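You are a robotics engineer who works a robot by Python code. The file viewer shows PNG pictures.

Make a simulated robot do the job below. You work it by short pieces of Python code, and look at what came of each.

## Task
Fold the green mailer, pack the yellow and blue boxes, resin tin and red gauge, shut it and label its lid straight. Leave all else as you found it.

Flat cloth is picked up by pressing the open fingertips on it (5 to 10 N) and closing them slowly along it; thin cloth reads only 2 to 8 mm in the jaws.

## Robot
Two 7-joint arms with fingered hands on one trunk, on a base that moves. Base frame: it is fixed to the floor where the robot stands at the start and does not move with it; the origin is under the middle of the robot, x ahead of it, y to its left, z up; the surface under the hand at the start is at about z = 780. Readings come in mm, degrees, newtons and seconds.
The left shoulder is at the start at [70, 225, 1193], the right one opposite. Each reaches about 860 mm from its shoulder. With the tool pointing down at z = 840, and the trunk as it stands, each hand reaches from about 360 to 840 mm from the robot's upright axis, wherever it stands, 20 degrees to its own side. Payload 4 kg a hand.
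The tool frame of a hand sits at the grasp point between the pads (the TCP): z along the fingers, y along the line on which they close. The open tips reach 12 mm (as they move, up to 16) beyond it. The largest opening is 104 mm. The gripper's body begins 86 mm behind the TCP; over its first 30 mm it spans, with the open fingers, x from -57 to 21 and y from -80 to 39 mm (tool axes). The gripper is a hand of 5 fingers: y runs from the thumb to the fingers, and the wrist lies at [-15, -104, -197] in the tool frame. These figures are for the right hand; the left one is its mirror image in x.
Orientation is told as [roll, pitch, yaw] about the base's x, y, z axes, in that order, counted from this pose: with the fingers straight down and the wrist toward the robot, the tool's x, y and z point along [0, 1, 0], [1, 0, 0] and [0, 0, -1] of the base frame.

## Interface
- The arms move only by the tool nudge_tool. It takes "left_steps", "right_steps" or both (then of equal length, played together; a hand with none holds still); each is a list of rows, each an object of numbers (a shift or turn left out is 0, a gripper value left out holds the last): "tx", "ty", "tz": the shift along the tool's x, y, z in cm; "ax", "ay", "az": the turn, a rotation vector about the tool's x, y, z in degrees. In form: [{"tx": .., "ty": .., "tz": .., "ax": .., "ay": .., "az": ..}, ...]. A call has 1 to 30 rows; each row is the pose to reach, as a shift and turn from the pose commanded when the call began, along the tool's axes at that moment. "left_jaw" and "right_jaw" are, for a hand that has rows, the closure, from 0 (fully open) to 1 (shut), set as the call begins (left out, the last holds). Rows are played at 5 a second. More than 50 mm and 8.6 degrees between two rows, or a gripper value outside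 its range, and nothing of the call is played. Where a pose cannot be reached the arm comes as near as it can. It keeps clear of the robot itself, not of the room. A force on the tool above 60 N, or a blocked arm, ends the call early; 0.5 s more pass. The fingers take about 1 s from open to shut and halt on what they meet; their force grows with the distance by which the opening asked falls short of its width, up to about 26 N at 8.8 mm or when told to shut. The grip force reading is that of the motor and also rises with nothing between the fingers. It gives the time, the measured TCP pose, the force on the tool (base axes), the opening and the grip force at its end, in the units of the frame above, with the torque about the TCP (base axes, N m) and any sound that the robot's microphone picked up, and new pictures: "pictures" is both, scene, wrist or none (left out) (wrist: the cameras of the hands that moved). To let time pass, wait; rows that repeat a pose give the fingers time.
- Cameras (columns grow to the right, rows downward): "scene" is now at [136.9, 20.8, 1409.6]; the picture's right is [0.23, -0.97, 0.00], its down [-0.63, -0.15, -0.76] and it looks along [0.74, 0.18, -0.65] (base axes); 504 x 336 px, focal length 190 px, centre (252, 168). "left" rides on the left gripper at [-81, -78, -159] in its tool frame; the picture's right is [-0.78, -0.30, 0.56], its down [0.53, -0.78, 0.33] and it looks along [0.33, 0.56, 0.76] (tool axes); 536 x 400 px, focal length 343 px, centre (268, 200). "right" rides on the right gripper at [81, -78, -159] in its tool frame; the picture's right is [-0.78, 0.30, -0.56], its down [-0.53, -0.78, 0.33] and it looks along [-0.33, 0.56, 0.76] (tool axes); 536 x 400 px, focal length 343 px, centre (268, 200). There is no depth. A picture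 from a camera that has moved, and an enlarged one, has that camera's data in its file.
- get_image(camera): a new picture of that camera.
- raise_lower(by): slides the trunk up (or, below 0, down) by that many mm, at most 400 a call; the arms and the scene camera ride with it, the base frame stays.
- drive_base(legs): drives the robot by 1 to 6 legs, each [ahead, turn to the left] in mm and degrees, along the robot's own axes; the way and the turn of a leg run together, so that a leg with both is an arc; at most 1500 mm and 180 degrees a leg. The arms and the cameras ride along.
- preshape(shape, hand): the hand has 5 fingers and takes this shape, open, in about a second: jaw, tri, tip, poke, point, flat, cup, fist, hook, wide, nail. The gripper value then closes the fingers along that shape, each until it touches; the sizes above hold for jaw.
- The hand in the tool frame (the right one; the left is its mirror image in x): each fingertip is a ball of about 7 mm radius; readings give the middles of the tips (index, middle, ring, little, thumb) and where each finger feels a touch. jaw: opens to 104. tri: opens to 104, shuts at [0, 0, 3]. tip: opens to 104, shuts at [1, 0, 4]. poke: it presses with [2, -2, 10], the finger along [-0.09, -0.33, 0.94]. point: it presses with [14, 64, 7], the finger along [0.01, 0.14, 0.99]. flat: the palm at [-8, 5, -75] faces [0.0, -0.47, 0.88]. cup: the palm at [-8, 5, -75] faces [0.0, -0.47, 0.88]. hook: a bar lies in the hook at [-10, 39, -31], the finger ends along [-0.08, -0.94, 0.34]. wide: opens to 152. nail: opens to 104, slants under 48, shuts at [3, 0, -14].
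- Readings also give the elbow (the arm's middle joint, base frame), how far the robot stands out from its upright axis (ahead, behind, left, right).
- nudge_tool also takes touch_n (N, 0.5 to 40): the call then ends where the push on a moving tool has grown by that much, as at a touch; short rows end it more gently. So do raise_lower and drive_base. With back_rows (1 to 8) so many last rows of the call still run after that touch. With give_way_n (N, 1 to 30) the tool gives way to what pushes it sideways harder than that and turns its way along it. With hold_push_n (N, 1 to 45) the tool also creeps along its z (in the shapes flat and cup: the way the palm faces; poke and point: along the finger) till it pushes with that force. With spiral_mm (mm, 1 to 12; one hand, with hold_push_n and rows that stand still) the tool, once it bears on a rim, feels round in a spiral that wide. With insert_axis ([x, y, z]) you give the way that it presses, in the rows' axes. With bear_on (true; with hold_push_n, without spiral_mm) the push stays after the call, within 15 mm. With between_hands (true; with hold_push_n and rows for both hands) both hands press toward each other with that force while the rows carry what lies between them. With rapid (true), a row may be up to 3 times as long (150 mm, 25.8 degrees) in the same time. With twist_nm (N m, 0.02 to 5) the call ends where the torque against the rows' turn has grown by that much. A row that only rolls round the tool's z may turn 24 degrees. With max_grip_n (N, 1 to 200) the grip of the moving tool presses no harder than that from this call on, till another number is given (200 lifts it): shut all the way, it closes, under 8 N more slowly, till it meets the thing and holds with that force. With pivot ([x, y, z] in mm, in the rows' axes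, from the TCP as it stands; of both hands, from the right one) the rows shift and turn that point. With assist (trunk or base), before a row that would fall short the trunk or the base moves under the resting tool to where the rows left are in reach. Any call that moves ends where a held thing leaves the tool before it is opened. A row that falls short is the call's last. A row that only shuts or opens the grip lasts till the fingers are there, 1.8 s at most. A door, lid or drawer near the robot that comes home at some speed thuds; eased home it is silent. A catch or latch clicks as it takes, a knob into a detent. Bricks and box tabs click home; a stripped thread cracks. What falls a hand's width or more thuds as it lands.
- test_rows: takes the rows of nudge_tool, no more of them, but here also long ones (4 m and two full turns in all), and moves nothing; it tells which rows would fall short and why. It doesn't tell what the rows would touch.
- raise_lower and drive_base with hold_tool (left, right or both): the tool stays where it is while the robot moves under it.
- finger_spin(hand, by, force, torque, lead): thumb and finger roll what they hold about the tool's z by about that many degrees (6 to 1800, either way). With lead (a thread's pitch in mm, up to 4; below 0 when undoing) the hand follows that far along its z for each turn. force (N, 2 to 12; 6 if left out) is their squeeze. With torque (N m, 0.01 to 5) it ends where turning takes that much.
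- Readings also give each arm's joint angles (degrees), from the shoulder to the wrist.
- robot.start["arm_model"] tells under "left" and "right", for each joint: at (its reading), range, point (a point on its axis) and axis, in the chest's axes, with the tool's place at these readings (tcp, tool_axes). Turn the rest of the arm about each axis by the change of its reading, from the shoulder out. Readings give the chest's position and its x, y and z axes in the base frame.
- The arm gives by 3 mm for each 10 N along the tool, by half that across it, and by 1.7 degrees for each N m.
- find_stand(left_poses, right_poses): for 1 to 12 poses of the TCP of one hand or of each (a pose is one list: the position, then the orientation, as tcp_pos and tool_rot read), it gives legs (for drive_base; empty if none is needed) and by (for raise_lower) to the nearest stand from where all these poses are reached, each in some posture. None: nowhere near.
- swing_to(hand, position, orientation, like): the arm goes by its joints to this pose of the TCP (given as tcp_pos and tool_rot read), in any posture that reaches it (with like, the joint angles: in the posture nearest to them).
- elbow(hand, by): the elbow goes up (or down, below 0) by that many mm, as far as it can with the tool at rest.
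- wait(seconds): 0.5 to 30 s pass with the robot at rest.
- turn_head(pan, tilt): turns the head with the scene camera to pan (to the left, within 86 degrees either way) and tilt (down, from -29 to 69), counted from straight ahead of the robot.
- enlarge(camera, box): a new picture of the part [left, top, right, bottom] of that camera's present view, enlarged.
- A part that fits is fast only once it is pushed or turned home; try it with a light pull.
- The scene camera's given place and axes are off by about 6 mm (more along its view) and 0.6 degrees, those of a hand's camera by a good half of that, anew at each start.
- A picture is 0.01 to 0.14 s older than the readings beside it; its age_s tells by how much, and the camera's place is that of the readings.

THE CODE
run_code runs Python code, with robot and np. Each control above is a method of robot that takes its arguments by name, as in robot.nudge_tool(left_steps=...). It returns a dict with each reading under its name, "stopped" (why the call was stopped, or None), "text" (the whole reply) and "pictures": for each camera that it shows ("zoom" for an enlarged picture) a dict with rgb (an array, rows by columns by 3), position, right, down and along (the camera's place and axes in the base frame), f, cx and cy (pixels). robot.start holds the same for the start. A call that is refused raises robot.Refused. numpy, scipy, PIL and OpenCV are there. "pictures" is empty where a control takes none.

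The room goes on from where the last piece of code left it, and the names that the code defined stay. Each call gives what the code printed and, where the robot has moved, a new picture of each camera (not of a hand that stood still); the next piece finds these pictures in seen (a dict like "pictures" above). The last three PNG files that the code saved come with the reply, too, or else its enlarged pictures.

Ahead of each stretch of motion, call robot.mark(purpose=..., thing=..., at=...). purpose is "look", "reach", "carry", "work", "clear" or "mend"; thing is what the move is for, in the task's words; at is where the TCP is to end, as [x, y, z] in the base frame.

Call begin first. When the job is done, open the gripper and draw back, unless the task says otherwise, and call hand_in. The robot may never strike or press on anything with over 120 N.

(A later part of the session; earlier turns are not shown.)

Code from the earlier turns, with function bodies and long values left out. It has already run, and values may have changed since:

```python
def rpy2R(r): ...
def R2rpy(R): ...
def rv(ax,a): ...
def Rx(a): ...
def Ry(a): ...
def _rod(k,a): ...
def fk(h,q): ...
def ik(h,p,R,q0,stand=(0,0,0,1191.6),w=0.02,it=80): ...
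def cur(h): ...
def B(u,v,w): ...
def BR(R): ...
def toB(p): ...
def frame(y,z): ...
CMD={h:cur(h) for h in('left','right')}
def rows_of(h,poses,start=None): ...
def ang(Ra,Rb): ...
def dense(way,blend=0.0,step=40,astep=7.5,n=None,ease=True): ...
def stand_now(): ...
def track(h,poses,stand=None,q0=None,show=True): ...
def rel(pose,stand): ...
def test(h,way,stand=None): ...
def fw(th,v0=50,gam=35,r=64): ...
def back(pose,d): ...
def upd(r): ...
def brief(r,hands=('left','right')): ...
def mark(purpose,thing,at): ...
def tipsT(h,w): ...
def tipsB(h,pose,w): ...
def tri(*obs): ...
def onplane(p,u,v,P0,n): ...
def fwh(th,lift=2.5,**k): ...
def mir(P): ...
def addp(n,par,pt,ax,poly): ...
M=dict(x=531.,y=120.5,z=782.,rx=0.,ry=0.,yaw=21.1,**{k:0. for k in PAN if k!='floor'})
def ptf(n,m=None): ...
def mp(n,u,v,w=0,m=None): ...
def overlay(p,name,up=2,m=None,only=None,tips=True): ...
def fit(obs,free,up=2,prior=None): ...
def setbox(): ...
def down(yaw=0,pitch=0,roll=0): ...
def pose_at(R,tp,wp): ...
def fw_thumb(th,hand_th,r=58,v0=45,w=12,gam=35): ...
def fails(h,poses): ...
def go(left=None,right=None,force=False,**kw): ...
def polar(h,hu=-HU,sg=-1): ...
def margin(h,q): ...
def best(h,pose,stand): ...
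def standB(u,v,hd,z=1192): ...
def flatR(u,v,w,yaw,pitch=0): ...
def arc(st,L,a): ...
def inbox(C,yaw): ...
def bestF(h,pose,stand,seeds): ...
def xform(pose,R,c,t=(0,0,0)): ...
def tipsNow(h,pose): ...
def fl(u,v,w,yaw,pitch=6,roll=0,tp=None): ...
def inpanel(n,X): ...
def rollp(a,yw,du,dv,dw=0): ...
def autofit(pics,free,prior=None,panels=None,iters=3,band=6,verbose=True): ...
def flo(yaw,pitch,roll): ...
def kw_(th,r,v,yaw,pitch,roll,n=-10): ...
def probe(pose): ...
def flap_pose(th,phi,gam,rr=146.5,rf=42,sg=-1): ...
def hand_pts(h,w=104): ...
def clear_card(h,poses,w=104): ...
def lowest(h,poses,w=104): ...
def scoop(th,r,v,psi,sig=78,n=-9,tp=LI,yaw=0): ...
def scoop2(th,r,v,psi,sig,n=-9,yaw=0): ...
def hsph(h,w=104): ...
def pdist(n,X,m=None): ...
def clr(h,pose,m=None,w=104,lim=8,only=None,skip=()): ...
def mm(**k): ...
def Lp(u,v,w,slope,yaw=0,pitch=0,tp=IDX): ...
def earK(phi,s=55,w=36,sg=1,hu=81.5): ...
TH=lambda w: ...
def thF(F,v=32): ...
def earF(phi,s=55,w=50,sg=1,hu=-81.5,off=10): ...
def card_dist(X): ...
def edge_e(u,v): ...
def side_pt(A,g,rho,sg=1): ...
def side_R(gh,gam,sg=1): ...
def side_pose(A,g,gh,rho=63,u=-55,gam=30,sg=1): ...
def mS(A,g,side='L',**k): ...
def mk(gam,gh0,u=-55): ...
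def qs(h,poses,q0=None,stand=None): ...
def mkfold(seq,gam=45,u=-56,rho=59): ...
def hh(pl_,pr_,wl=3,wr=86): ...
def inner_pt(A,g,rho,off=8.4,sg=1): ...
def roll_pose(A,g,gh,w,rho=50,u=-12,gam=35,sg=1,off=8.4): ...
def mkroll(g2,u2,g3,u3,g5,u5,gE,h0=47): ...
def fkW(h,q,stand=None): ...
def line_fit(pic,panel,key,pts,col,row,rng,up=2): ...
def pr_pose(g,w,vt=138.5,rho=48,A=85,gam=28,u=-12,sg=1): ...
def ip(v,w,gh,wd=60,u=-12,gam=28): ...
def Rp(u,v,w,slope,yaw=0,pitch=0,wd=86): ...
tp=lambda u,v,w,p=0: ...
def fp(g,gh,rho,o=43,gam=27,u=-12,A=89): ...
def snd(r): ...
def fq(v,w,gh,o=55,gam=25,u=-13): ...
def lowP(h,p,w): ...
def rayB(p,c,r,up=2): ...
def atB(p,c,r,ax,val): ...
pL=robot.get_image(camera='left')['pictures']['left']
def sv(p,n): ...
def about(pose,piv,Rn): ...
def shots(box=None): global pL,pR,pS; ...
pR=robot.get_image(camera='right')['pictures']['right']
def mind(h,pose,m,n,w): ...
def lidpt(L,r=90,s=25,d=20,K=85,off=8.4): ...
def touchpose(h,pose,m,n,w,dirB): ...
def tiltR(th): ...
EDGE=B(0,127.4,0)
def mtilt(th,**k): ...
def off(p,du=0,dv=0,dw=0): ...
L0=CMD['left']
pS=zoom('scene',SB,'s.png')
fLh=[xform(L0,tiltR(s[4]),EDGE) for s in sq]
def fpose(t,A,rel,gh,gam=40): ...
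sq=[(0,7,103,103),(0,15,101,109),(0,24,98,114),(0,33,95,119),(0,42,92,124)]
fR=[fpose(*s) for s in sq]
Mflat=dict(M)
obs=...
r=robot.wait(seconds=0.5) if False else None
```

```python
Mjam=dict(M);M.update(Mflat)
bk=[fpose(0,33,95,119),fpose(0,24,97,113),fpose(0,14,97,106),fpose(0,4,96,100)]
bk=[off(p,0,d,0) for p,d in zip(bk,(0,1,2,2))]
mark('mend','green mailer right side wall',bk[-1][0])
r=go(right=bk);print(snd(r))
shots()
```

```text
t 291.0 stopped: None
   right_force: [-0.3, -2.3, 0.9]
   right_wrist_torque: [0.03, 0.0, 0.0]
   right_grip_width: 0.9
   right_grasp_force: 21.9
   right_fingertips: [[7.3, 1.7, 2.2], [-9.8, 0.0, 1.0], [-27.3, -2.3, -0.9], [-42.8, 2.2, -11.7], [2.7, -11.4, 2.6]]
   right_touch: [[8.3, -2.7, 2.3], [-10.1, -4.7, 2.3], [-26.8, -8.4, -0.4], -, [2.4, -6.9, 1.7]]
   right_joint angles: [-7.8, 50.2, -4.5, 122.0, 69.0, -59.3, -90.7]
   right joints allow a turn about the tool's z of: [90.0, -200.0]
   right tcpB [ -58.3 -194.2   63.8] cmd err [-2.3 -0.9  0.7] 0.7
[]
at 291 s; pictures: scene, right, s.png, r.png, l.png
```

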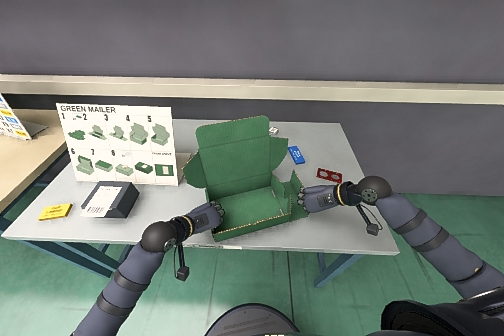

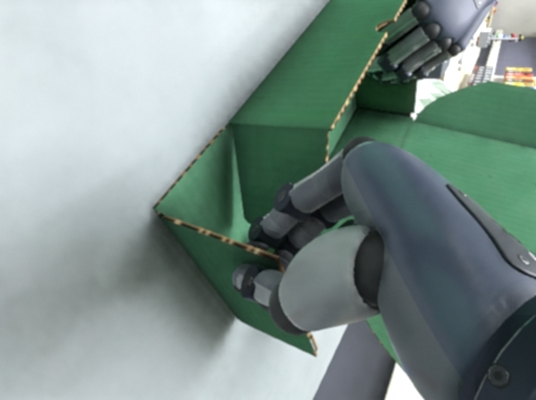

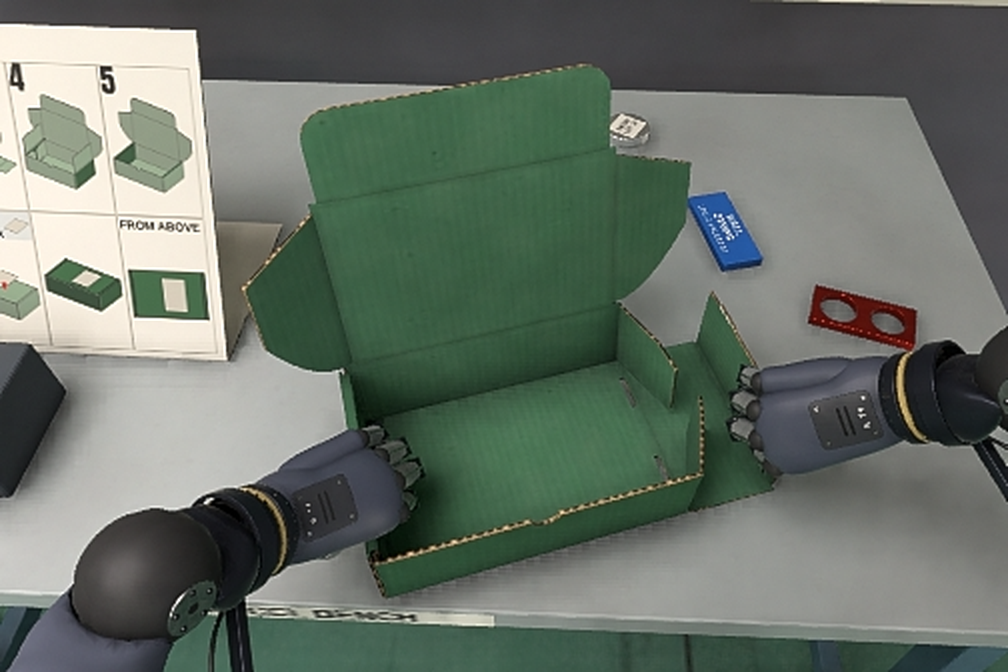

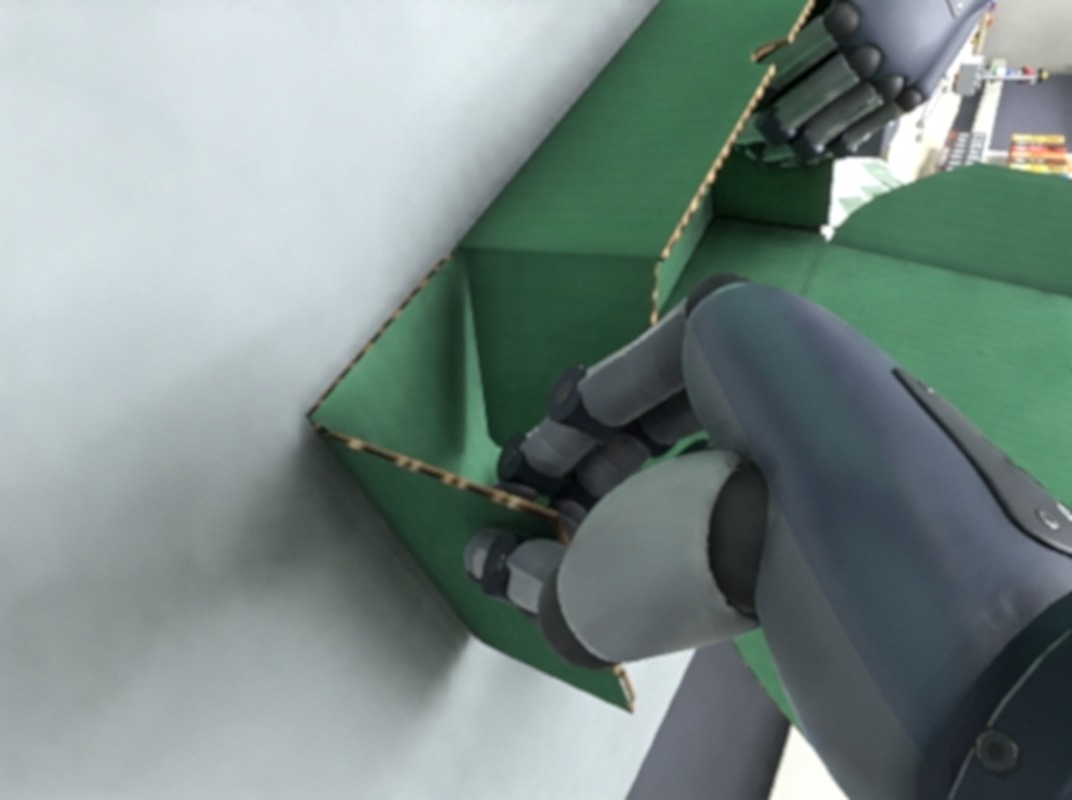

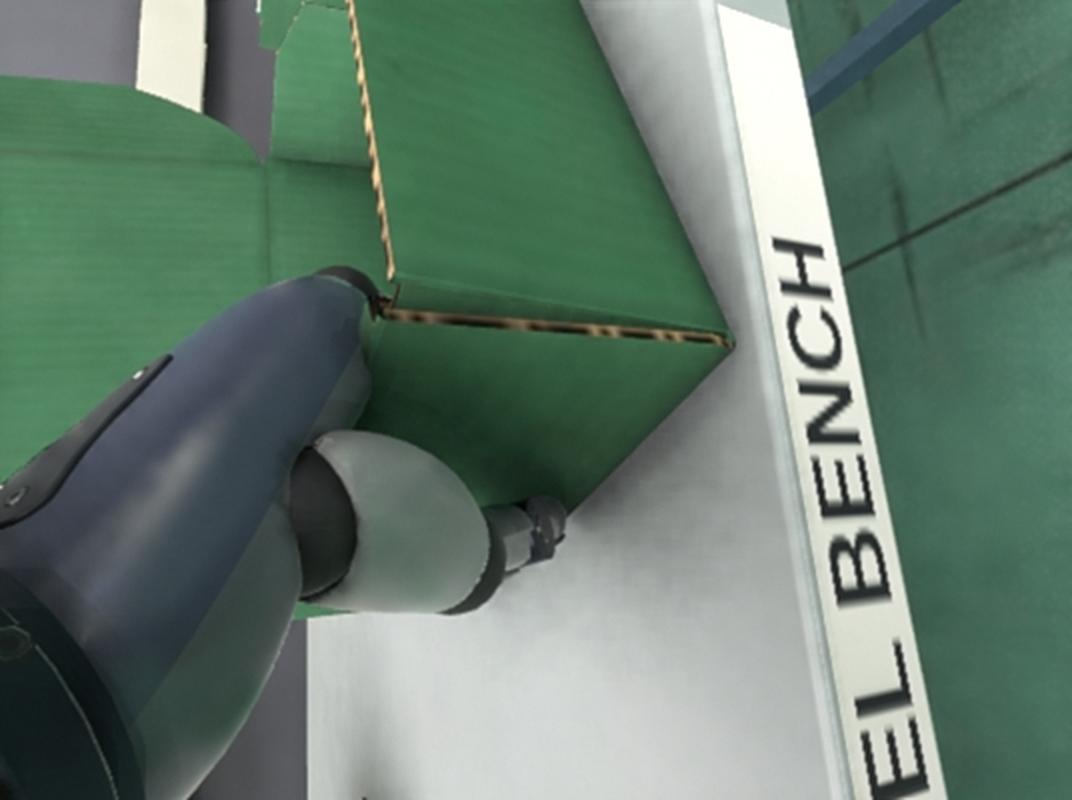

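```python
M.update(oR=3,sR=48,iR=48)
obs=[(pS,'floor',(-82.5,125.5,-1),383,597),(pS,'F',(-158.5,122,0),375,563),(pS,'floor',(60,-120,1.4),621,379),(pS,'floor',(27,-120,1.4),634,405),(pS,'floor',(-27,-120,1.4),657,456),(pS,'F',(-158.5,11,0),530,521),(pS,'F',(-158.5,-122,0),699,475),
(pS,'K',(158.5,-122,0),619,304),(pS,'iR',(76,-285,0),713,292),(pS,'eKR',(140,-200,0),675,368),(pS,'eKR',(88,-200,0),670,405),(pS,'eFR',(-140,-200,0),701,398),(pS,'oR',(-83,-203.5,0),773,488),
(pL,'floor',(-82.5,125.5,-1),733,346),(pL,'F',(-158.5,122,0),392,277),(pL,'K',(158.5,-122,0),265,163),
(pR,'F',(-158.5,-123,0),659,261),(pR,'oR',(-83,-127,0),451,255),(pR,'oR',(-83,-203.5,0),310,414),(pR,'iR',(-76,-285,0),558,514),(pR,'iR',(76,-285,0),632,711),(pR,'iR',(78.5,-210,0),472,637),(pR,'eFR',(-85,-197,0),488,433),(pR,'K',(158.5,122,0),825,235)]
fit(obs,['x','y','yaw','eKR','eFR','oR','iR','F','K']);setbox();Mflat=dict(M);uax=BR(np.eye(3))[:,0]
print(tipsNow('right',cur('right')).round(0),tipsNow('left',cur('left')).round(0),toB(CMD['left'][0]).round(1))
def thp(A,g,gh,w,rho=52,u=-8,gam=25):
    return pose_at(side_R(gh,gam,-1),TH(w),B(u,*inner_pt(A,g,rho,8.4,-1)))
print(TH(80))
sl1=[thp(2,92,100,14,u=-44,gam=35),thp(2,88,101,14,u=-26,gam=29),thp(2,88,103,14,u=-8,gam=25)]
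for p in sl1: print(tipsB('right',p,14).round(0).tolist(),clr('right',p,mS(2,88,'R'),w=14,lim=14))
sq=[(2,92,108),(4,100,113),(12,110,120),(22,119,126),(33,127,130),(45,134,132),(58,141,132),(72,148,132)]
up2=[thp(*s,80) for s in sq]
for s,p in zip(sq,up2): print(s,tipsB('right',p,80)[[0,2,3,4]].round(0).tolist(),clr('right',p,mS(s[0],s[1],'R'),w=80,lim=12,skip=('eFR','eKR')),hh(cur('left'),p,14,80))
q,_=track('right',sl1+up2,show=2)
```

```text
{'x': 524.2, 'y': 147.9, 'yaw': 31.0, 'eKR': 72.0, 'eFR': 64.7, 'oR': -2.0, 'iR': 45.4, 'F': 84.7, 'K': 83.9} res mm [2.6 1.2 1.1 1.2 0.9 0.3 1.1 1.5 2.  0.5 1.5 0.5 2.5 4.  1.9 0.5 2.6 1.7 0.8 2.5 0.3 5.5 2.1 1.5]
[[ -58. -201.   57.]
 [ -46. -201.   69.]
 [ -33. -201.   82.]
 [ -28. -193.   99.]
 [ -54. -214.   62.]] [[ -8. 112.  12.]
 [  5. 111.  22.]
 [ 20. 111.  33.]
 [ 24. 109.  50.]
 [ -4. 131.  17.]] [ -4.2 130.1   3.2]
[  0. -47.   2.]
[[-48.0, -188.0, 52.0], [-34.0, -186.0, 61.0], [-22.0, -184.0, 74.0], [-19.0, -180.0, 94.0], [-44.0, -214.0, 61.0]] iR:T -4(-43,-262)
[[-31.0, -191.0, 51.0], [-15.0, -190.0, 59.0], [-2.0, -188.0, 70.0], [3.0, -184.0, 90.0], [-26.0, -218.0, 60.0]] eFR:M2 13(-163,-192) iR:T 0(-25,-261)
[[-13.0, -192.0, 51.0], [3.0, -190.0, 57.0], [17.0, -188.0, 67.0], [24.0, -183.0, 87.0], [-8.0, -218.0, 60.0]] eFR:I2 8(-155,-196) iR:T 0(-7,-261)
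(2, 92, 108) [[-13.0, -126.0, 29.0], [17.0, -121.0, 45.0], [24.0, -115.0, 64.0], [-8.0, -214.0, 61.0]] iR:T2 -6(-18,-283) R2-L2 188
(4, 100, 113) [[-13.0, -121.0, 25.0], [17.0, -115.0, 40.0], [24.0, -107.0, 59.0], [-8.0, -207.0, 65.0]] iR:T2 -5(-18,-283) R2-L2 177
(12, 110, 120) [[-13.0, -115.0, 25.0], [17.0, -107.0, 40.0], [24.0, -97.0, 57.0], [-8.0, -195.0, 75.0]] iR:T2 -4(-18,-283) R2-L2 163
(22, 119, 126) [[-13.0, -108.0, 28.0], [17.0, -98.0, 42.0], [24.0, -86.0, 58.0], [-8.0, -182.0, 86.0]] iR:T2 -3(-18,-283) R2-L2 150
(33, 127, 130) [[-13.0, -98.0, 34.0], [17.0, -87.0, 47.0], [24.0, -74.0, 62.0], [-8.0, -168.0, 97.0]] iR:T2 -1(-18,-283) L2-L2 134
(45, 134, 132) [[-13.0, -83.0, 40.0], [17.0, -72.0, 53.0], [24.0, -58.0, 68.0], [-8.0, -151.0, 106.0]] iR:T -0(-8,-262) L2-L2 117
(58, 141, 132) [[-13.0, -63.0, 47.0], [17.0, -52.0, 60.0], [24.0, -39.0, 75.0], [-8.0, -131.0, 113.0]] iR:T 0(-7,-262) L2-L2 98
(72, 148, 132) [[-13.0, -41.0, 50.0], [17.0, -29.0, 63.0], [24.0, -16.0, 78.0], [-8.0, -108.0, 116.0]] iR:T 0(-7,-261) L2-L2 76
0 [ -1.  49.  -9. 120.  67. -64. -85.] 0.0 0.0 elb [  85. -473. -218.] wr [ 362. -342. -167.]
2 [ 16.  45. -19. 110.  66. -77. -79.] 0.0 0.0 elb [ 155. -455. -222.] wr [ 428. -325. -150.]
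4 [ 21.  40. -30. 114.  49. -82. -69.] 0.0 0.0 elb [ 180. -428. -236.] wr [ 419. -248. -154.]
6 [ 28.  34. -40. 116.  36. -94. -63.] 0.0 0.0 elb [ 215. -400. -240.] wr [ 412. -180. -142.]
8 [  33.   28.  -46.  116.   30. -102.  -60.] 0.0 0.0 elb [ 242. -369. -243.] wr [ 406. -130. -130.]
10 [  35.   22.  -49.  115.   27. -107.  -56.] 0.0 0.0 elb [ 260. -334. -247.] wr [ 401.  -88. -120.]
at 291 s; pictures: none, as the robot has not moved
```

```python
sl1=[thp(1,87,99,14,rho=56,u=-48,gam=36),thp(1,85,100,14,rho=58,u=-28,gam=30),thp(1,85,102,14,rho=60,u=-8,gam=25)]
for p in sl1: print(tipsB('right',p,14).round(0).tolist(),clr('right',p,mS(1,86,'R'),w=14,lim=10))
sq=[(2,92,106),(4,101,112),(12,110,119),(22,119,125),(33,127,130),(45,134,133)]
up2=[thp(*s,80,rho=61) for s in sq]
pre=[((sl1[-1][0]*(1-a)+up2[0][0]*a),side_R(102+4*a,25,-1)) for a in(0.35,0.7)]
for s,p in zip(sq,up2): print(s,tipsB('right',p,80)[[0,2,3,4]].round(0).tolist(),clr('right',p,mS(s[0],s[1],'R'),w=80,lim=12,skip=('eFR','eKR')))
mark('work','green mailer right ears',up2[0][0])
r=go(right=sl1,rj=0.865,quiet=True)
r=go(right=pre+up2[:2],rj=0.23);print(snd(r))
shots()
```

```text
[[-52.0, -193.0, 54.0], [-38.0, -191.0, 63.0], [-27.0, -189.0, 76.0], [-23.0, -186.0, 97.0], [-48.0, -219.0, 63.0]] iR:T -1(-48,-266)
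[[-33.0, -195.0, 56.0], [-17.0, -193.0, 63.0], [-5.0, -191.0, 75.0], [1.0, -188.0, 95.0], [-28.0, -222.0, 64.0]] iR:T 1(-28,-267)
[[-13.0, -195.0, 57.0], [3.0, -194.0, 63.0], [17.0, -192.0, 74.0], [24.0, -187.0, 93.0], [-8.0, -222.0, 66.0]] iR:T 1(-8,-269)
(2, 92, 106) [[-13.0, -125.0, 41.0], [17.0, -120.0, 57.0], [24.0, -115.0, 76.0], [-8.0, -214.0, 70.0]] iR:T1 -4(-14,-285)
(4, 101, 112) [[-13.0, -118.0, 35.0], [17.0, -112.0, 51.0], [24.0, -104.0, 69.0], [-8.0, -204.0, 73.0]] iR:T1 -3(-14,-285)
(12, 110, 119) [[-13.0, -111.0, 35.0], [17.0, -103.0, 50.0], [24.0, -93.0, 67.0], [-8.0, -192.0, 83.0]] iR:T1 -2(-14,-285)
(22, 119, 125) [[-13.0, -103.0, 37.0], [17.0, -93.0, 51.0], [24.0, -82.0, 68.0], [-8.0, -178.0, 94.0]] iR:T1 -2(-14,-285)
(33, 127, 130) [[-13.0, -92.0, 41.0], [17.0, -81.0, 54.0], [24.0, -69.0, 69.0], [-8.0, -162.0, 104.0]] iR:T1 -1(-14,-285)
(45, 134, 133) [[-13.0, -78.0, 46.0], [17.0, -66.0, 58.0], [24.0, -53.0, 73.0], [-8.0, -145.0, 112.0]] iR:T 0(-7,-271)
t 293.5 stopped: None
   right_force: [1.5, -0.9, 1.0]
   right_wrist_torque: [-0.01, 0.01, -0.01]
   right_grip_width: 83.8
   right_grasp_force: 7.1
   right_fingertips: [[5.9, 46.1, 5.4], [-11.0, 45.6, 4.1], [-26.6, 42.9, 0.2], [-42.8, 41.7, -11.5], [0.9, -47.9, 3.9]]
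   right_touch: [[11.9, 48.4, -51.0], [-1.5, 57.8, -39.5], -, -, [1.9, -37.3, -30.4]]
   right_joint angles: [22.0, 40.4, -29.6, 114.9, 51.4, -83.2, -67.8]
   right joints allow a turn about the tool's z of: [100.0, -190.0]
   right tcpB [  -9.9 -158.6   57.8] cmd err [-1.   1.   0.3] 0.6
[]
at 294 s; pictures: scene, right, s.png, r.png, l.png
```

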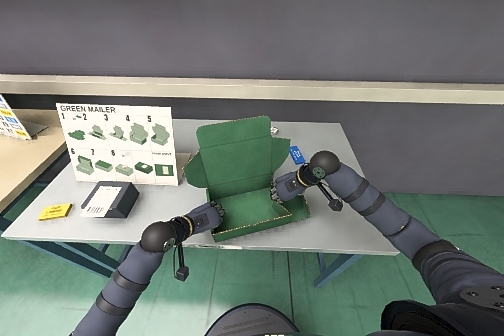

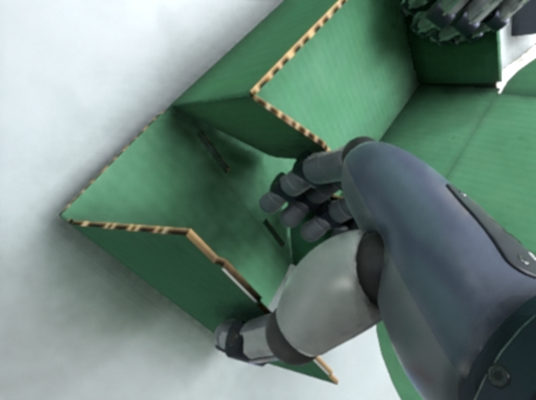

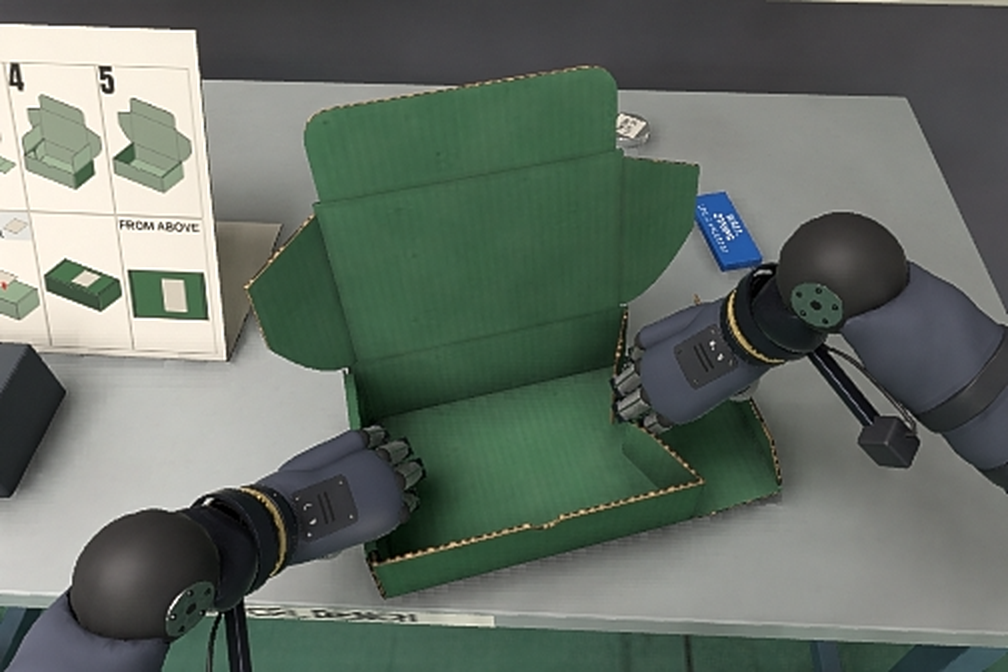

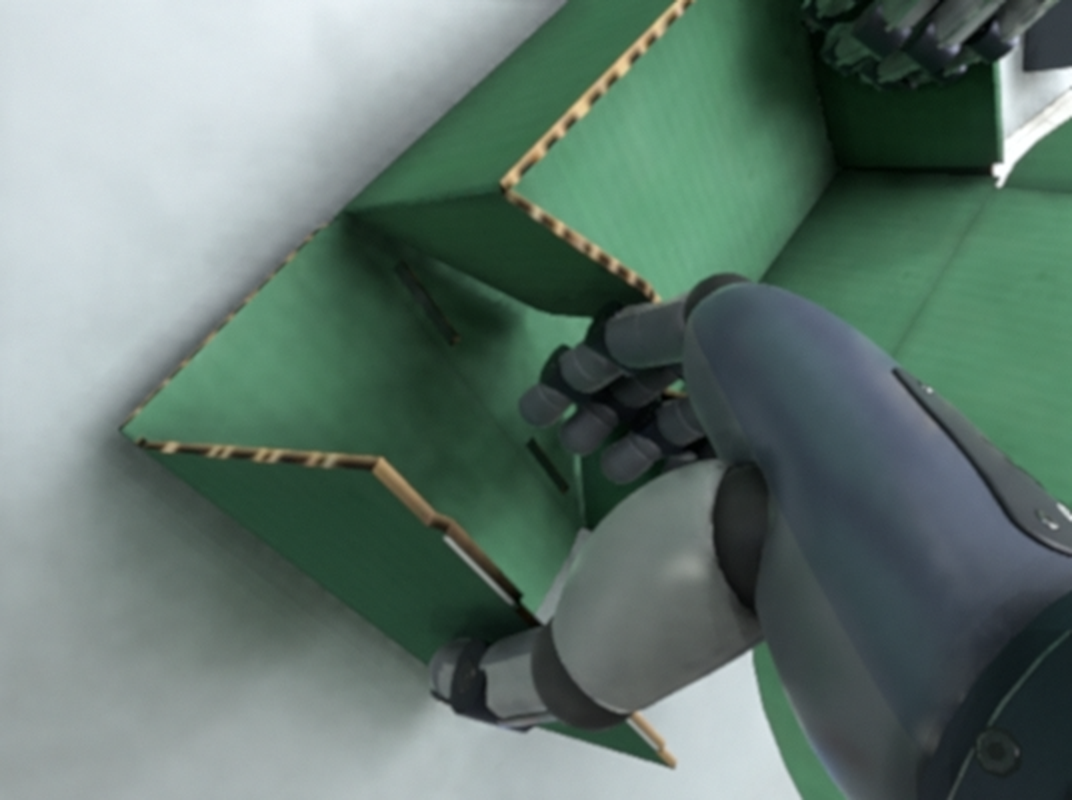

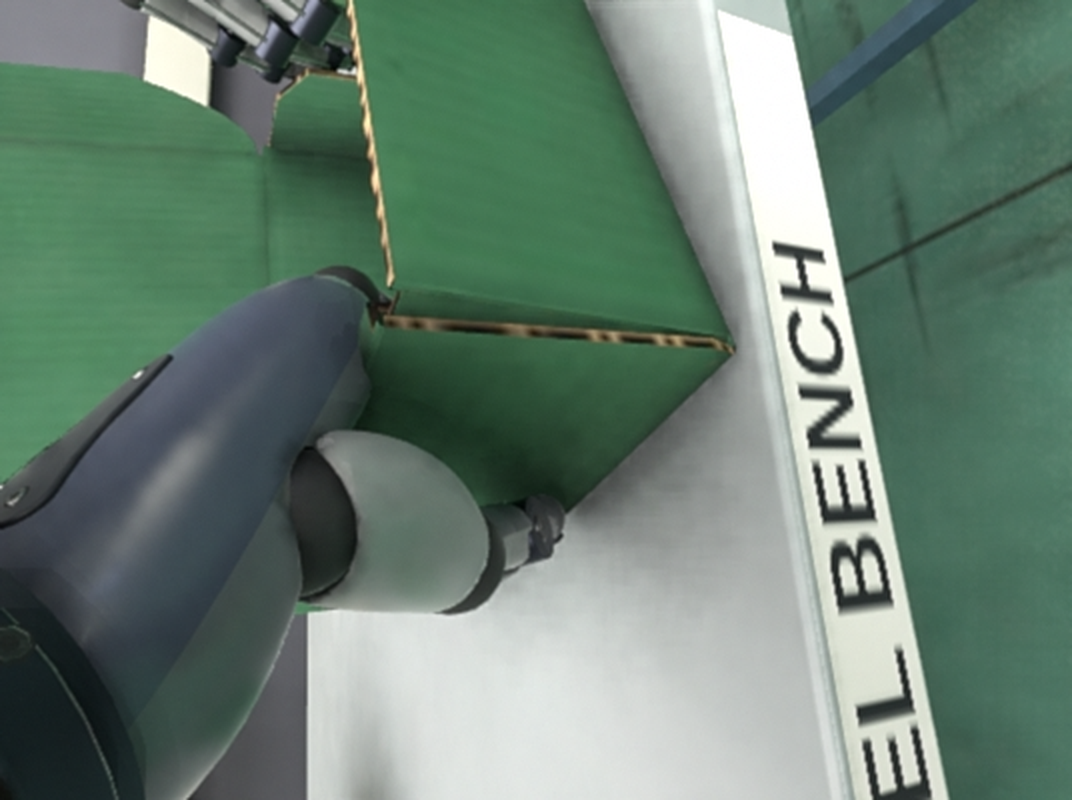

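```python
sq=[(9,107,110),(16,114,113),(24,120,118),(33,127,124),(43,133,129),(53,139,132)]
up3=[thp(*s,80,rho=61) for s in sq]
mark('work','green mailer right side wall',up3[-1][0])
r=go(right=up3);print(snd(r))
shots()
```

```text
t 296.1 stopped: None
   right_force: [0.4, -0.3, 0.0]
   right_wrist_torque: [-0.01, 0.01, -0.02]
   right_grip_width: 79.6
   right_grasp_force: 0.1
   right_fingertips: [[5.8, 47.0, 4.2], [-10.0, 47.7, 3.7], [-26.7, 48.8, 0.0], [-41.1, 46.5, -13.7], [0.1, -48.6, 3.3]]
   right_joint angles: [35.8, 26.7, -49.2, 116.1, 30.7, -104.8, -55.8]
   right joints allow a turn about the tool's z of: [160.0, -180.0]
   right tcpB [ -9.5 -96.6  83.8] cmd err [-0.7 -1.3 -2.2] 0.6
[]
at 296 s; pictures: scene, right, s.png, r.png, l.png
```

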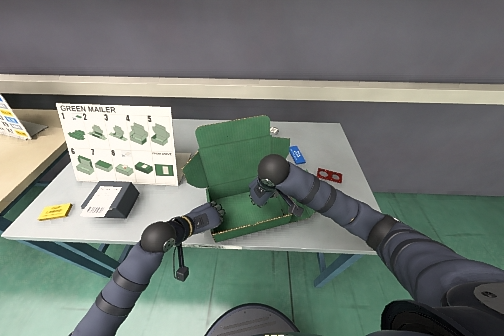

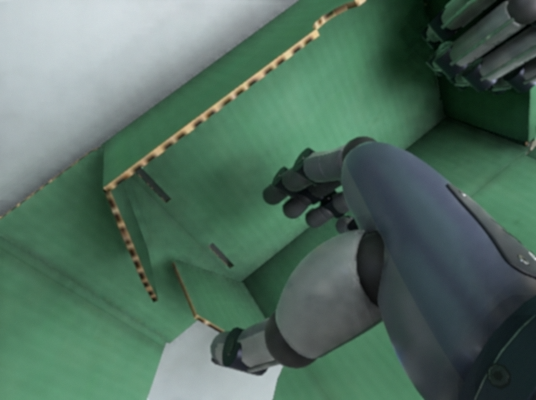

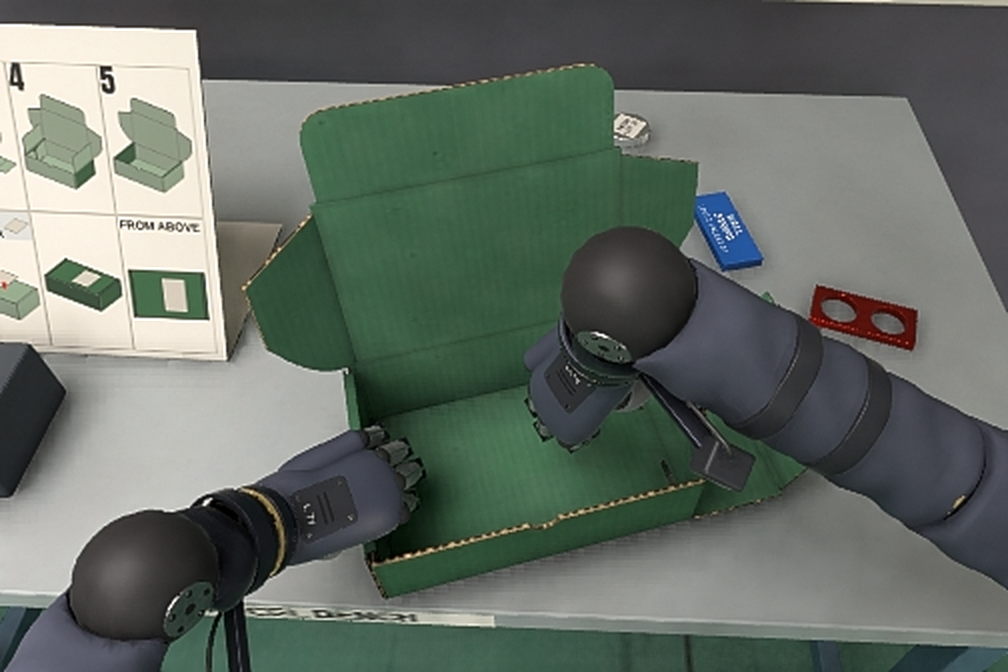

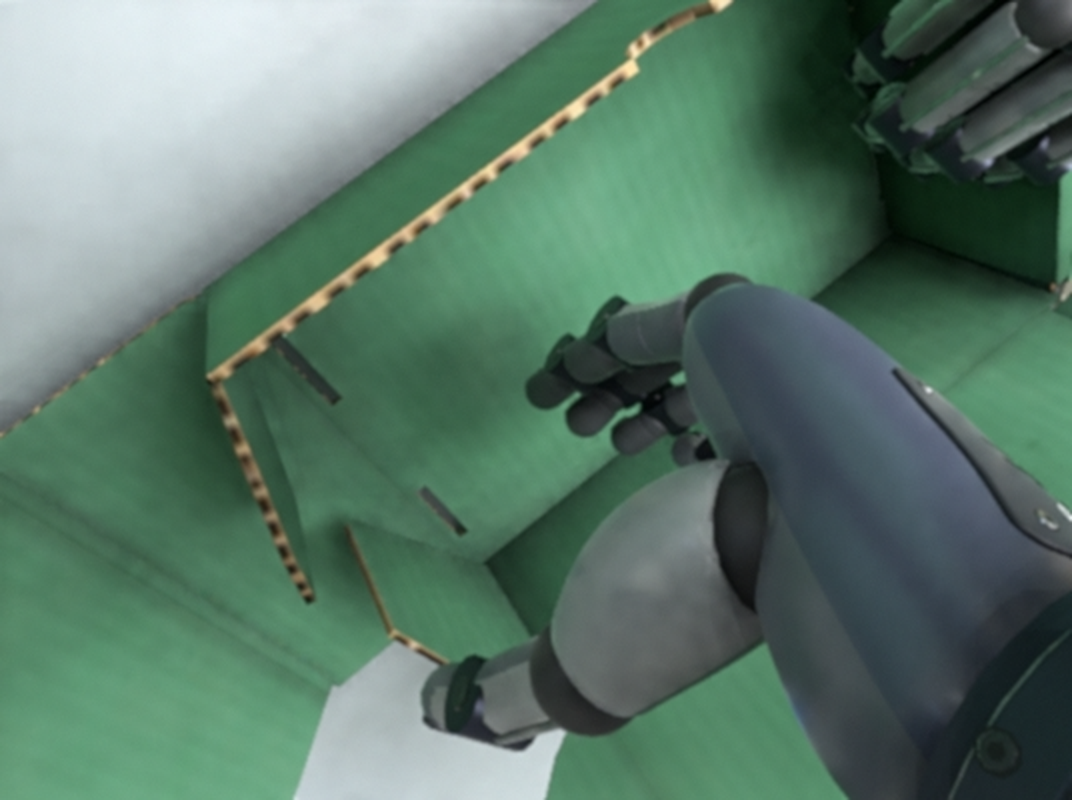

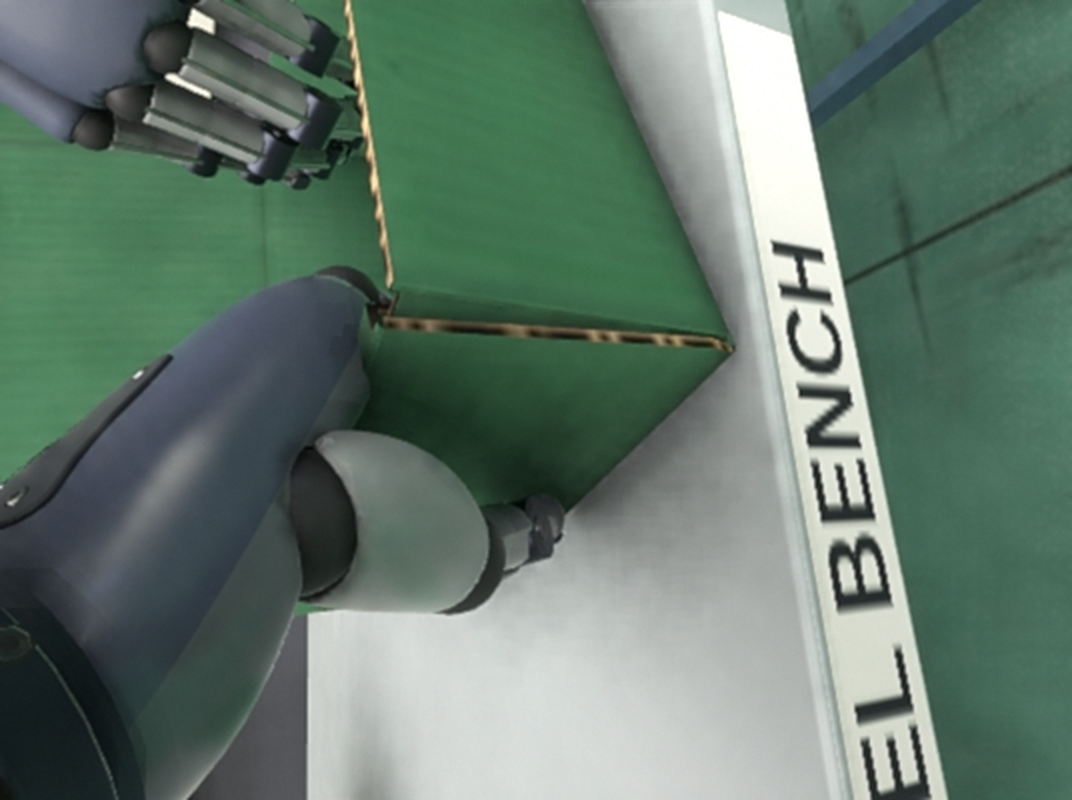

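```python
M.update(oR=2,sR=25,iR=25,eFR=68,eKR=72)
obs=[(pS,'floor',(-82.5,125.5,-1),384,597),(pS,'F',(-158.5,122,0),375,563),(pS,'floor',(-27,-120,1.4),662,461),(pS,'F',(-158.5,11,0),533,525),(pS,'F',(-158.5,-122,0),703,481),(pS,'iR',(76,-285,0),768,292),
(pL,'floor',(-82.5,125.5,-1),735,351),(pL,'F',(-158.5,122,0),392,283),
(pR,'F',(-158.5,-123,0),212,379),(pR,'oR',(-83,-127,0),203,295),(pR,'floor',(-27,-120,1.4),336,402),(pR,'floor',(27,-120,1.4),424,489),(pR,'floor',(60,-120,1.4),462,532),(pR,'oR',(83,-203.5,0),332,686),(pR,'eFR',(-140,-200,0),311,600),(pR,'eKR',(88,-200,0),347,525),(pR,'eKR',(140,-200,0),391,632),(pR,'K',(158.5,122,0),1058,290),(pR,'F',(-158.5,-11,0),634,68)]
fit(obs,['x','y','yaw','eKR','eFR','iR','F','K']);M['sR']=M['iR']=(M['sR']+M['iR'])/2;setbox();Mflat=dict(M);uax=BR(np.eye(3))[:,0]
overlay(pR,'r.png')
W=14
def ipR(u,v,w,gh,gam,tool=None): return pose_at(side_R(gh,gam,-1),tool or [6,W/2+7,3],B(u,v,w))
LIT=[-42.5,W/2+9,-12]
wK=[];wF=[]
for phi,s in[(72,50),(95,52),(120,53),(140,53),(156,53)]:
    f=np.radians(phi);m=mm(eKR=phi)
    p=ipR(*earK(phi,s,46,-1,hu=86.5),88,8,LIT);p=touchpose('right',p,m,'eKR',W,(-np.cos(f),np.sin(f),0));wK.append(p)
    print('K',phi,tipsB('right',p,W)[[0,2,3,4]].round(0).tolist(),clr('right',p,m,w=W,lim=10))
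for phi,s in[(68,50),(95,52),(120,53),(140,53),(156,53)]:
    f=np.radians(phi);m=mm(eFR=phi,eKR=85)
    p=ipR(*earF(phi,s,48,-1,hu=-86.5,off=8.4),88,8);p=touchpose('right',p,m,'eFR',W,(np.cos(f),np.sin(f),0));wF.append(p)
    print('F',phi,tipsB('right',p,W)[[0,2,3,4]].round(0).tolist(),clr('right',p,m,w=W,lim=10))
q,_=track('right',wK+wF,show=2)
```

```text
{'x': 524.7, 'y': 142.9, 'yaw': 29.2, 'eKR': 72.0, 'eFR': 67.8, 'iR': 28.8, 'F': 84.2, 'K': 85.5} res mm [3.8 3.3 0.7 1.3 2.5 3.9 3.3 1.7 1.8 1.5 0.7 0.6 1.7 5.5 0.4 0.7 1.1 3.9 1.3]
K 72 [[4.0, -173.0, 24.0], [37.0, -173.0, 32.0], [50.0, -174.0, 49.0], [9.0, -201.0, 25.0]] eFR:I2 4(-134,-215) eKR:M2 -0(138,-201) iR:T2 8(6,-246)
K 95 [[-13.0, -143.0, 24.0], [20.0, -143.0, 32.0], [33.0, -143.0, 49.0], [-7.0, -171.0, 25.0]] eFR:I 0(-97,-195) eKR:R2 -0(144,-194)
K 120 [[-12.0, -110.0, 24.0], [21.0, -111.0, 32.0], [34.0, -111.0, 49.0], [-7.0, -138.0, 25.0]] eFR:T2 -9(-137,-203) eKR:L1 -0(147,-182)
K 140 [[-2.0, -92.0, 24.0], [31.0, -92.0, 32.0], [44.0, -93.0, 49.0], [3.0, -120.0, 25.0]] eFR:T2 6(-144,-205) eKR:L1 -0(148,-183)
K 156 [[10.0, -80.0, 24.0], [44.0, -80.0, 32.0], [56.0, -81.0, 49.0], [16.0, -108.0, 25.0]] eKR:L1 -0(149,-183)
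F 68 [[-50.0, -166.0, 48.0], [-17.0, -166.0, 56.0], [-4.0, -167.0, 73.0], [-44.0, -194.0, 49.0]] eFR:R1 -0(-144,-201)
F 95 [[-33.0, -141.0, 48.0], [1.0, -141.0, 56.0], [13.0, -142.0, 73.0], [-27.0, -169.0, 49.0]] eFR:I1 -0(-153,-174) eKR:R1 4(144,-212)
F 120 [[-30.0, -115.0, 48.0], [3.0, -115.0, 56.0], [16.0, -116.0, 73.0], [-24.0, -143.0, 49.0]] eFR:I1 -0(-153,-180) eKR:L 6(147,-193)
F 140 [[-39.0, -94.0, 48.0], [-6.0, -95.0, 56.0], [7.0, -95.0, 73.0], [-33.0, -122.0, 49.0]] eFR:I1 -0(-154,-184)
F 156 [[-51.0, -81.0, 48.0], [-18.0, -81.0, 56.0], [-5.0, -82.0, 73.0], [-46.0, -109.0, 49.0]] eFR:I1 -0(-147,-183)
0 [ 24.  38. -20.  89.  80. -86. -80.] 0.0 0.0 elb [ 194. -423. -234.] wr [ 495. -356. -192.]
2 [ 22.  35. -23.  97.  75. -83. -71.] 0.0 0.0 elb [ 189. -406. -249.] wr [ 474. -295. -192.]
4 [ 26.  30. -26.  94.  72. -83. -70.] 0.0 0.0 elb [ 213. -382. -253.] wr [ 494. -263. -192.]
6 [ 19.  40. -19. 102.  79. -85. -71.] 0.0 0.0 elb [ 172. -433. -236.] wr [ 456. -328. -168.]
8 [ 19.  36. -22. 106.  75. -84. -65.] 0.0 0.0 elb [ 177. -415. -248.] wr [ 446. -281. -168.]
9 [ 18.  36. -23. 110.  73. -83. -62.] 0.0 0.0 elb [ 171. -414. -252.] wr [ 432. -269. -168.]
at 296 s; pictures: r.png
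```

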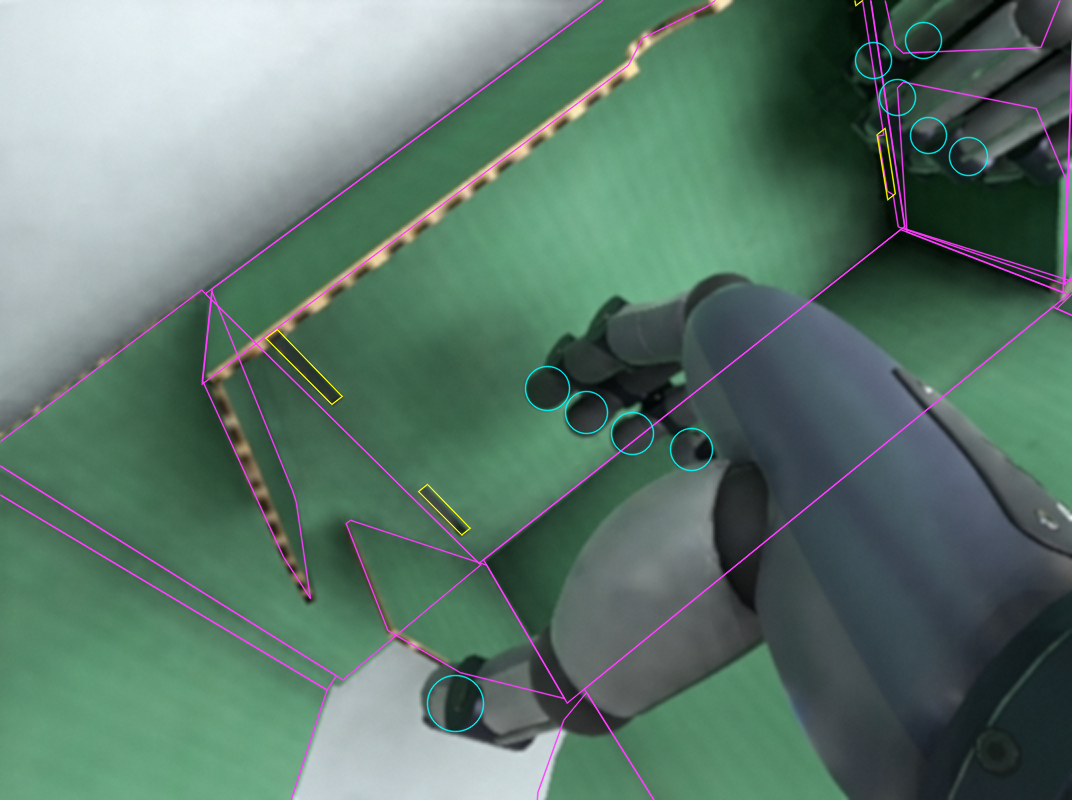

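```python
a1=ipR(0,-100,92,116,20);a2=ipR(10,-150,104,98,12);a3=ipR(13,-177,84,89,8);a4=ipR(13,-177,30,88,8)
inK=[ipR(13,v,26,88,8) for v in(-168,-150,-130,-112,-98,-88,-84)]
go1=dense([CMD['right'],a1,a2,a3,a4],step=34,blend=0.4,astep=8)
for p,w in zip(go1,[70,50,30]+[14]*20): print(tipsB('right',p,w)[[0,4]].round(0).tolist(),clr('right',p,w=w,lim=10))
mark('mend','green mailer rear right ear',inK[-1][0])
r=go(right=go1+inK,rj=0.865);print(snd(r))
shots()
```

```text
[[-7.0, -66.0, 59.0], [-0.0, -129.0, 114.0]] 
[[-3.0, -79.0, 76.0], [3.0, -132.0, 112.0]] 
[[1.0, -97.0, 89.0], [6.0, -136.0, 110.0]] 
[[4.0, -122.0, 97.0], [10.0, -148.0, 108.0]] 
[[8.0, -141.0, 102.0], [14.0, -168.0, 110.0]] 
[[11.0, -161.0, 96.0], [17.0, -189.0, 100.0]] 
[[13.0, -176.0, 77.0], [19.0, -204.0, 78.0]] 
[[13.0, -177.0, 46.0], [19.0, -205.0, 47.0]] 
[[13.0, -177.0, 30.0], [19.0, -205.0, 31.0]] eKR:I2 5(142,-210) iR:T2 7(15,-253)
t 299.9 stopped: None
   right_force: [-1.7, -1.0, -1.1]
   right_wrist_torque: [0.03, -0.02, -0.01]
   right_grip_width: 13.8
   right_grasp_force: 0.0
   right_fingertips: [[5.5, 14.1, 4.3], [-11.3, 14.0, 4.1], [-26.9, 14.4, 0.4], [-41.5, 15.7, -13.1], [1.0, -15.2, 3.2]]
   right_touch: [-, -, -, [-52.4, 26.0, -24.8], -]
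   right_joint angles: [24.4, 26.2, -20.5, 93.2, 67.9, -87.6, -71.3]
   right joints allow a turn about the tool's z of: [110.0, -140.0]
   right tcpB [ 17.1 -97.7  27.8] cmd err [-1.5  0.5 -1.5] 0.5
[]
at 300 s; pictures: scene, right, s.png, r.png, l.png
```

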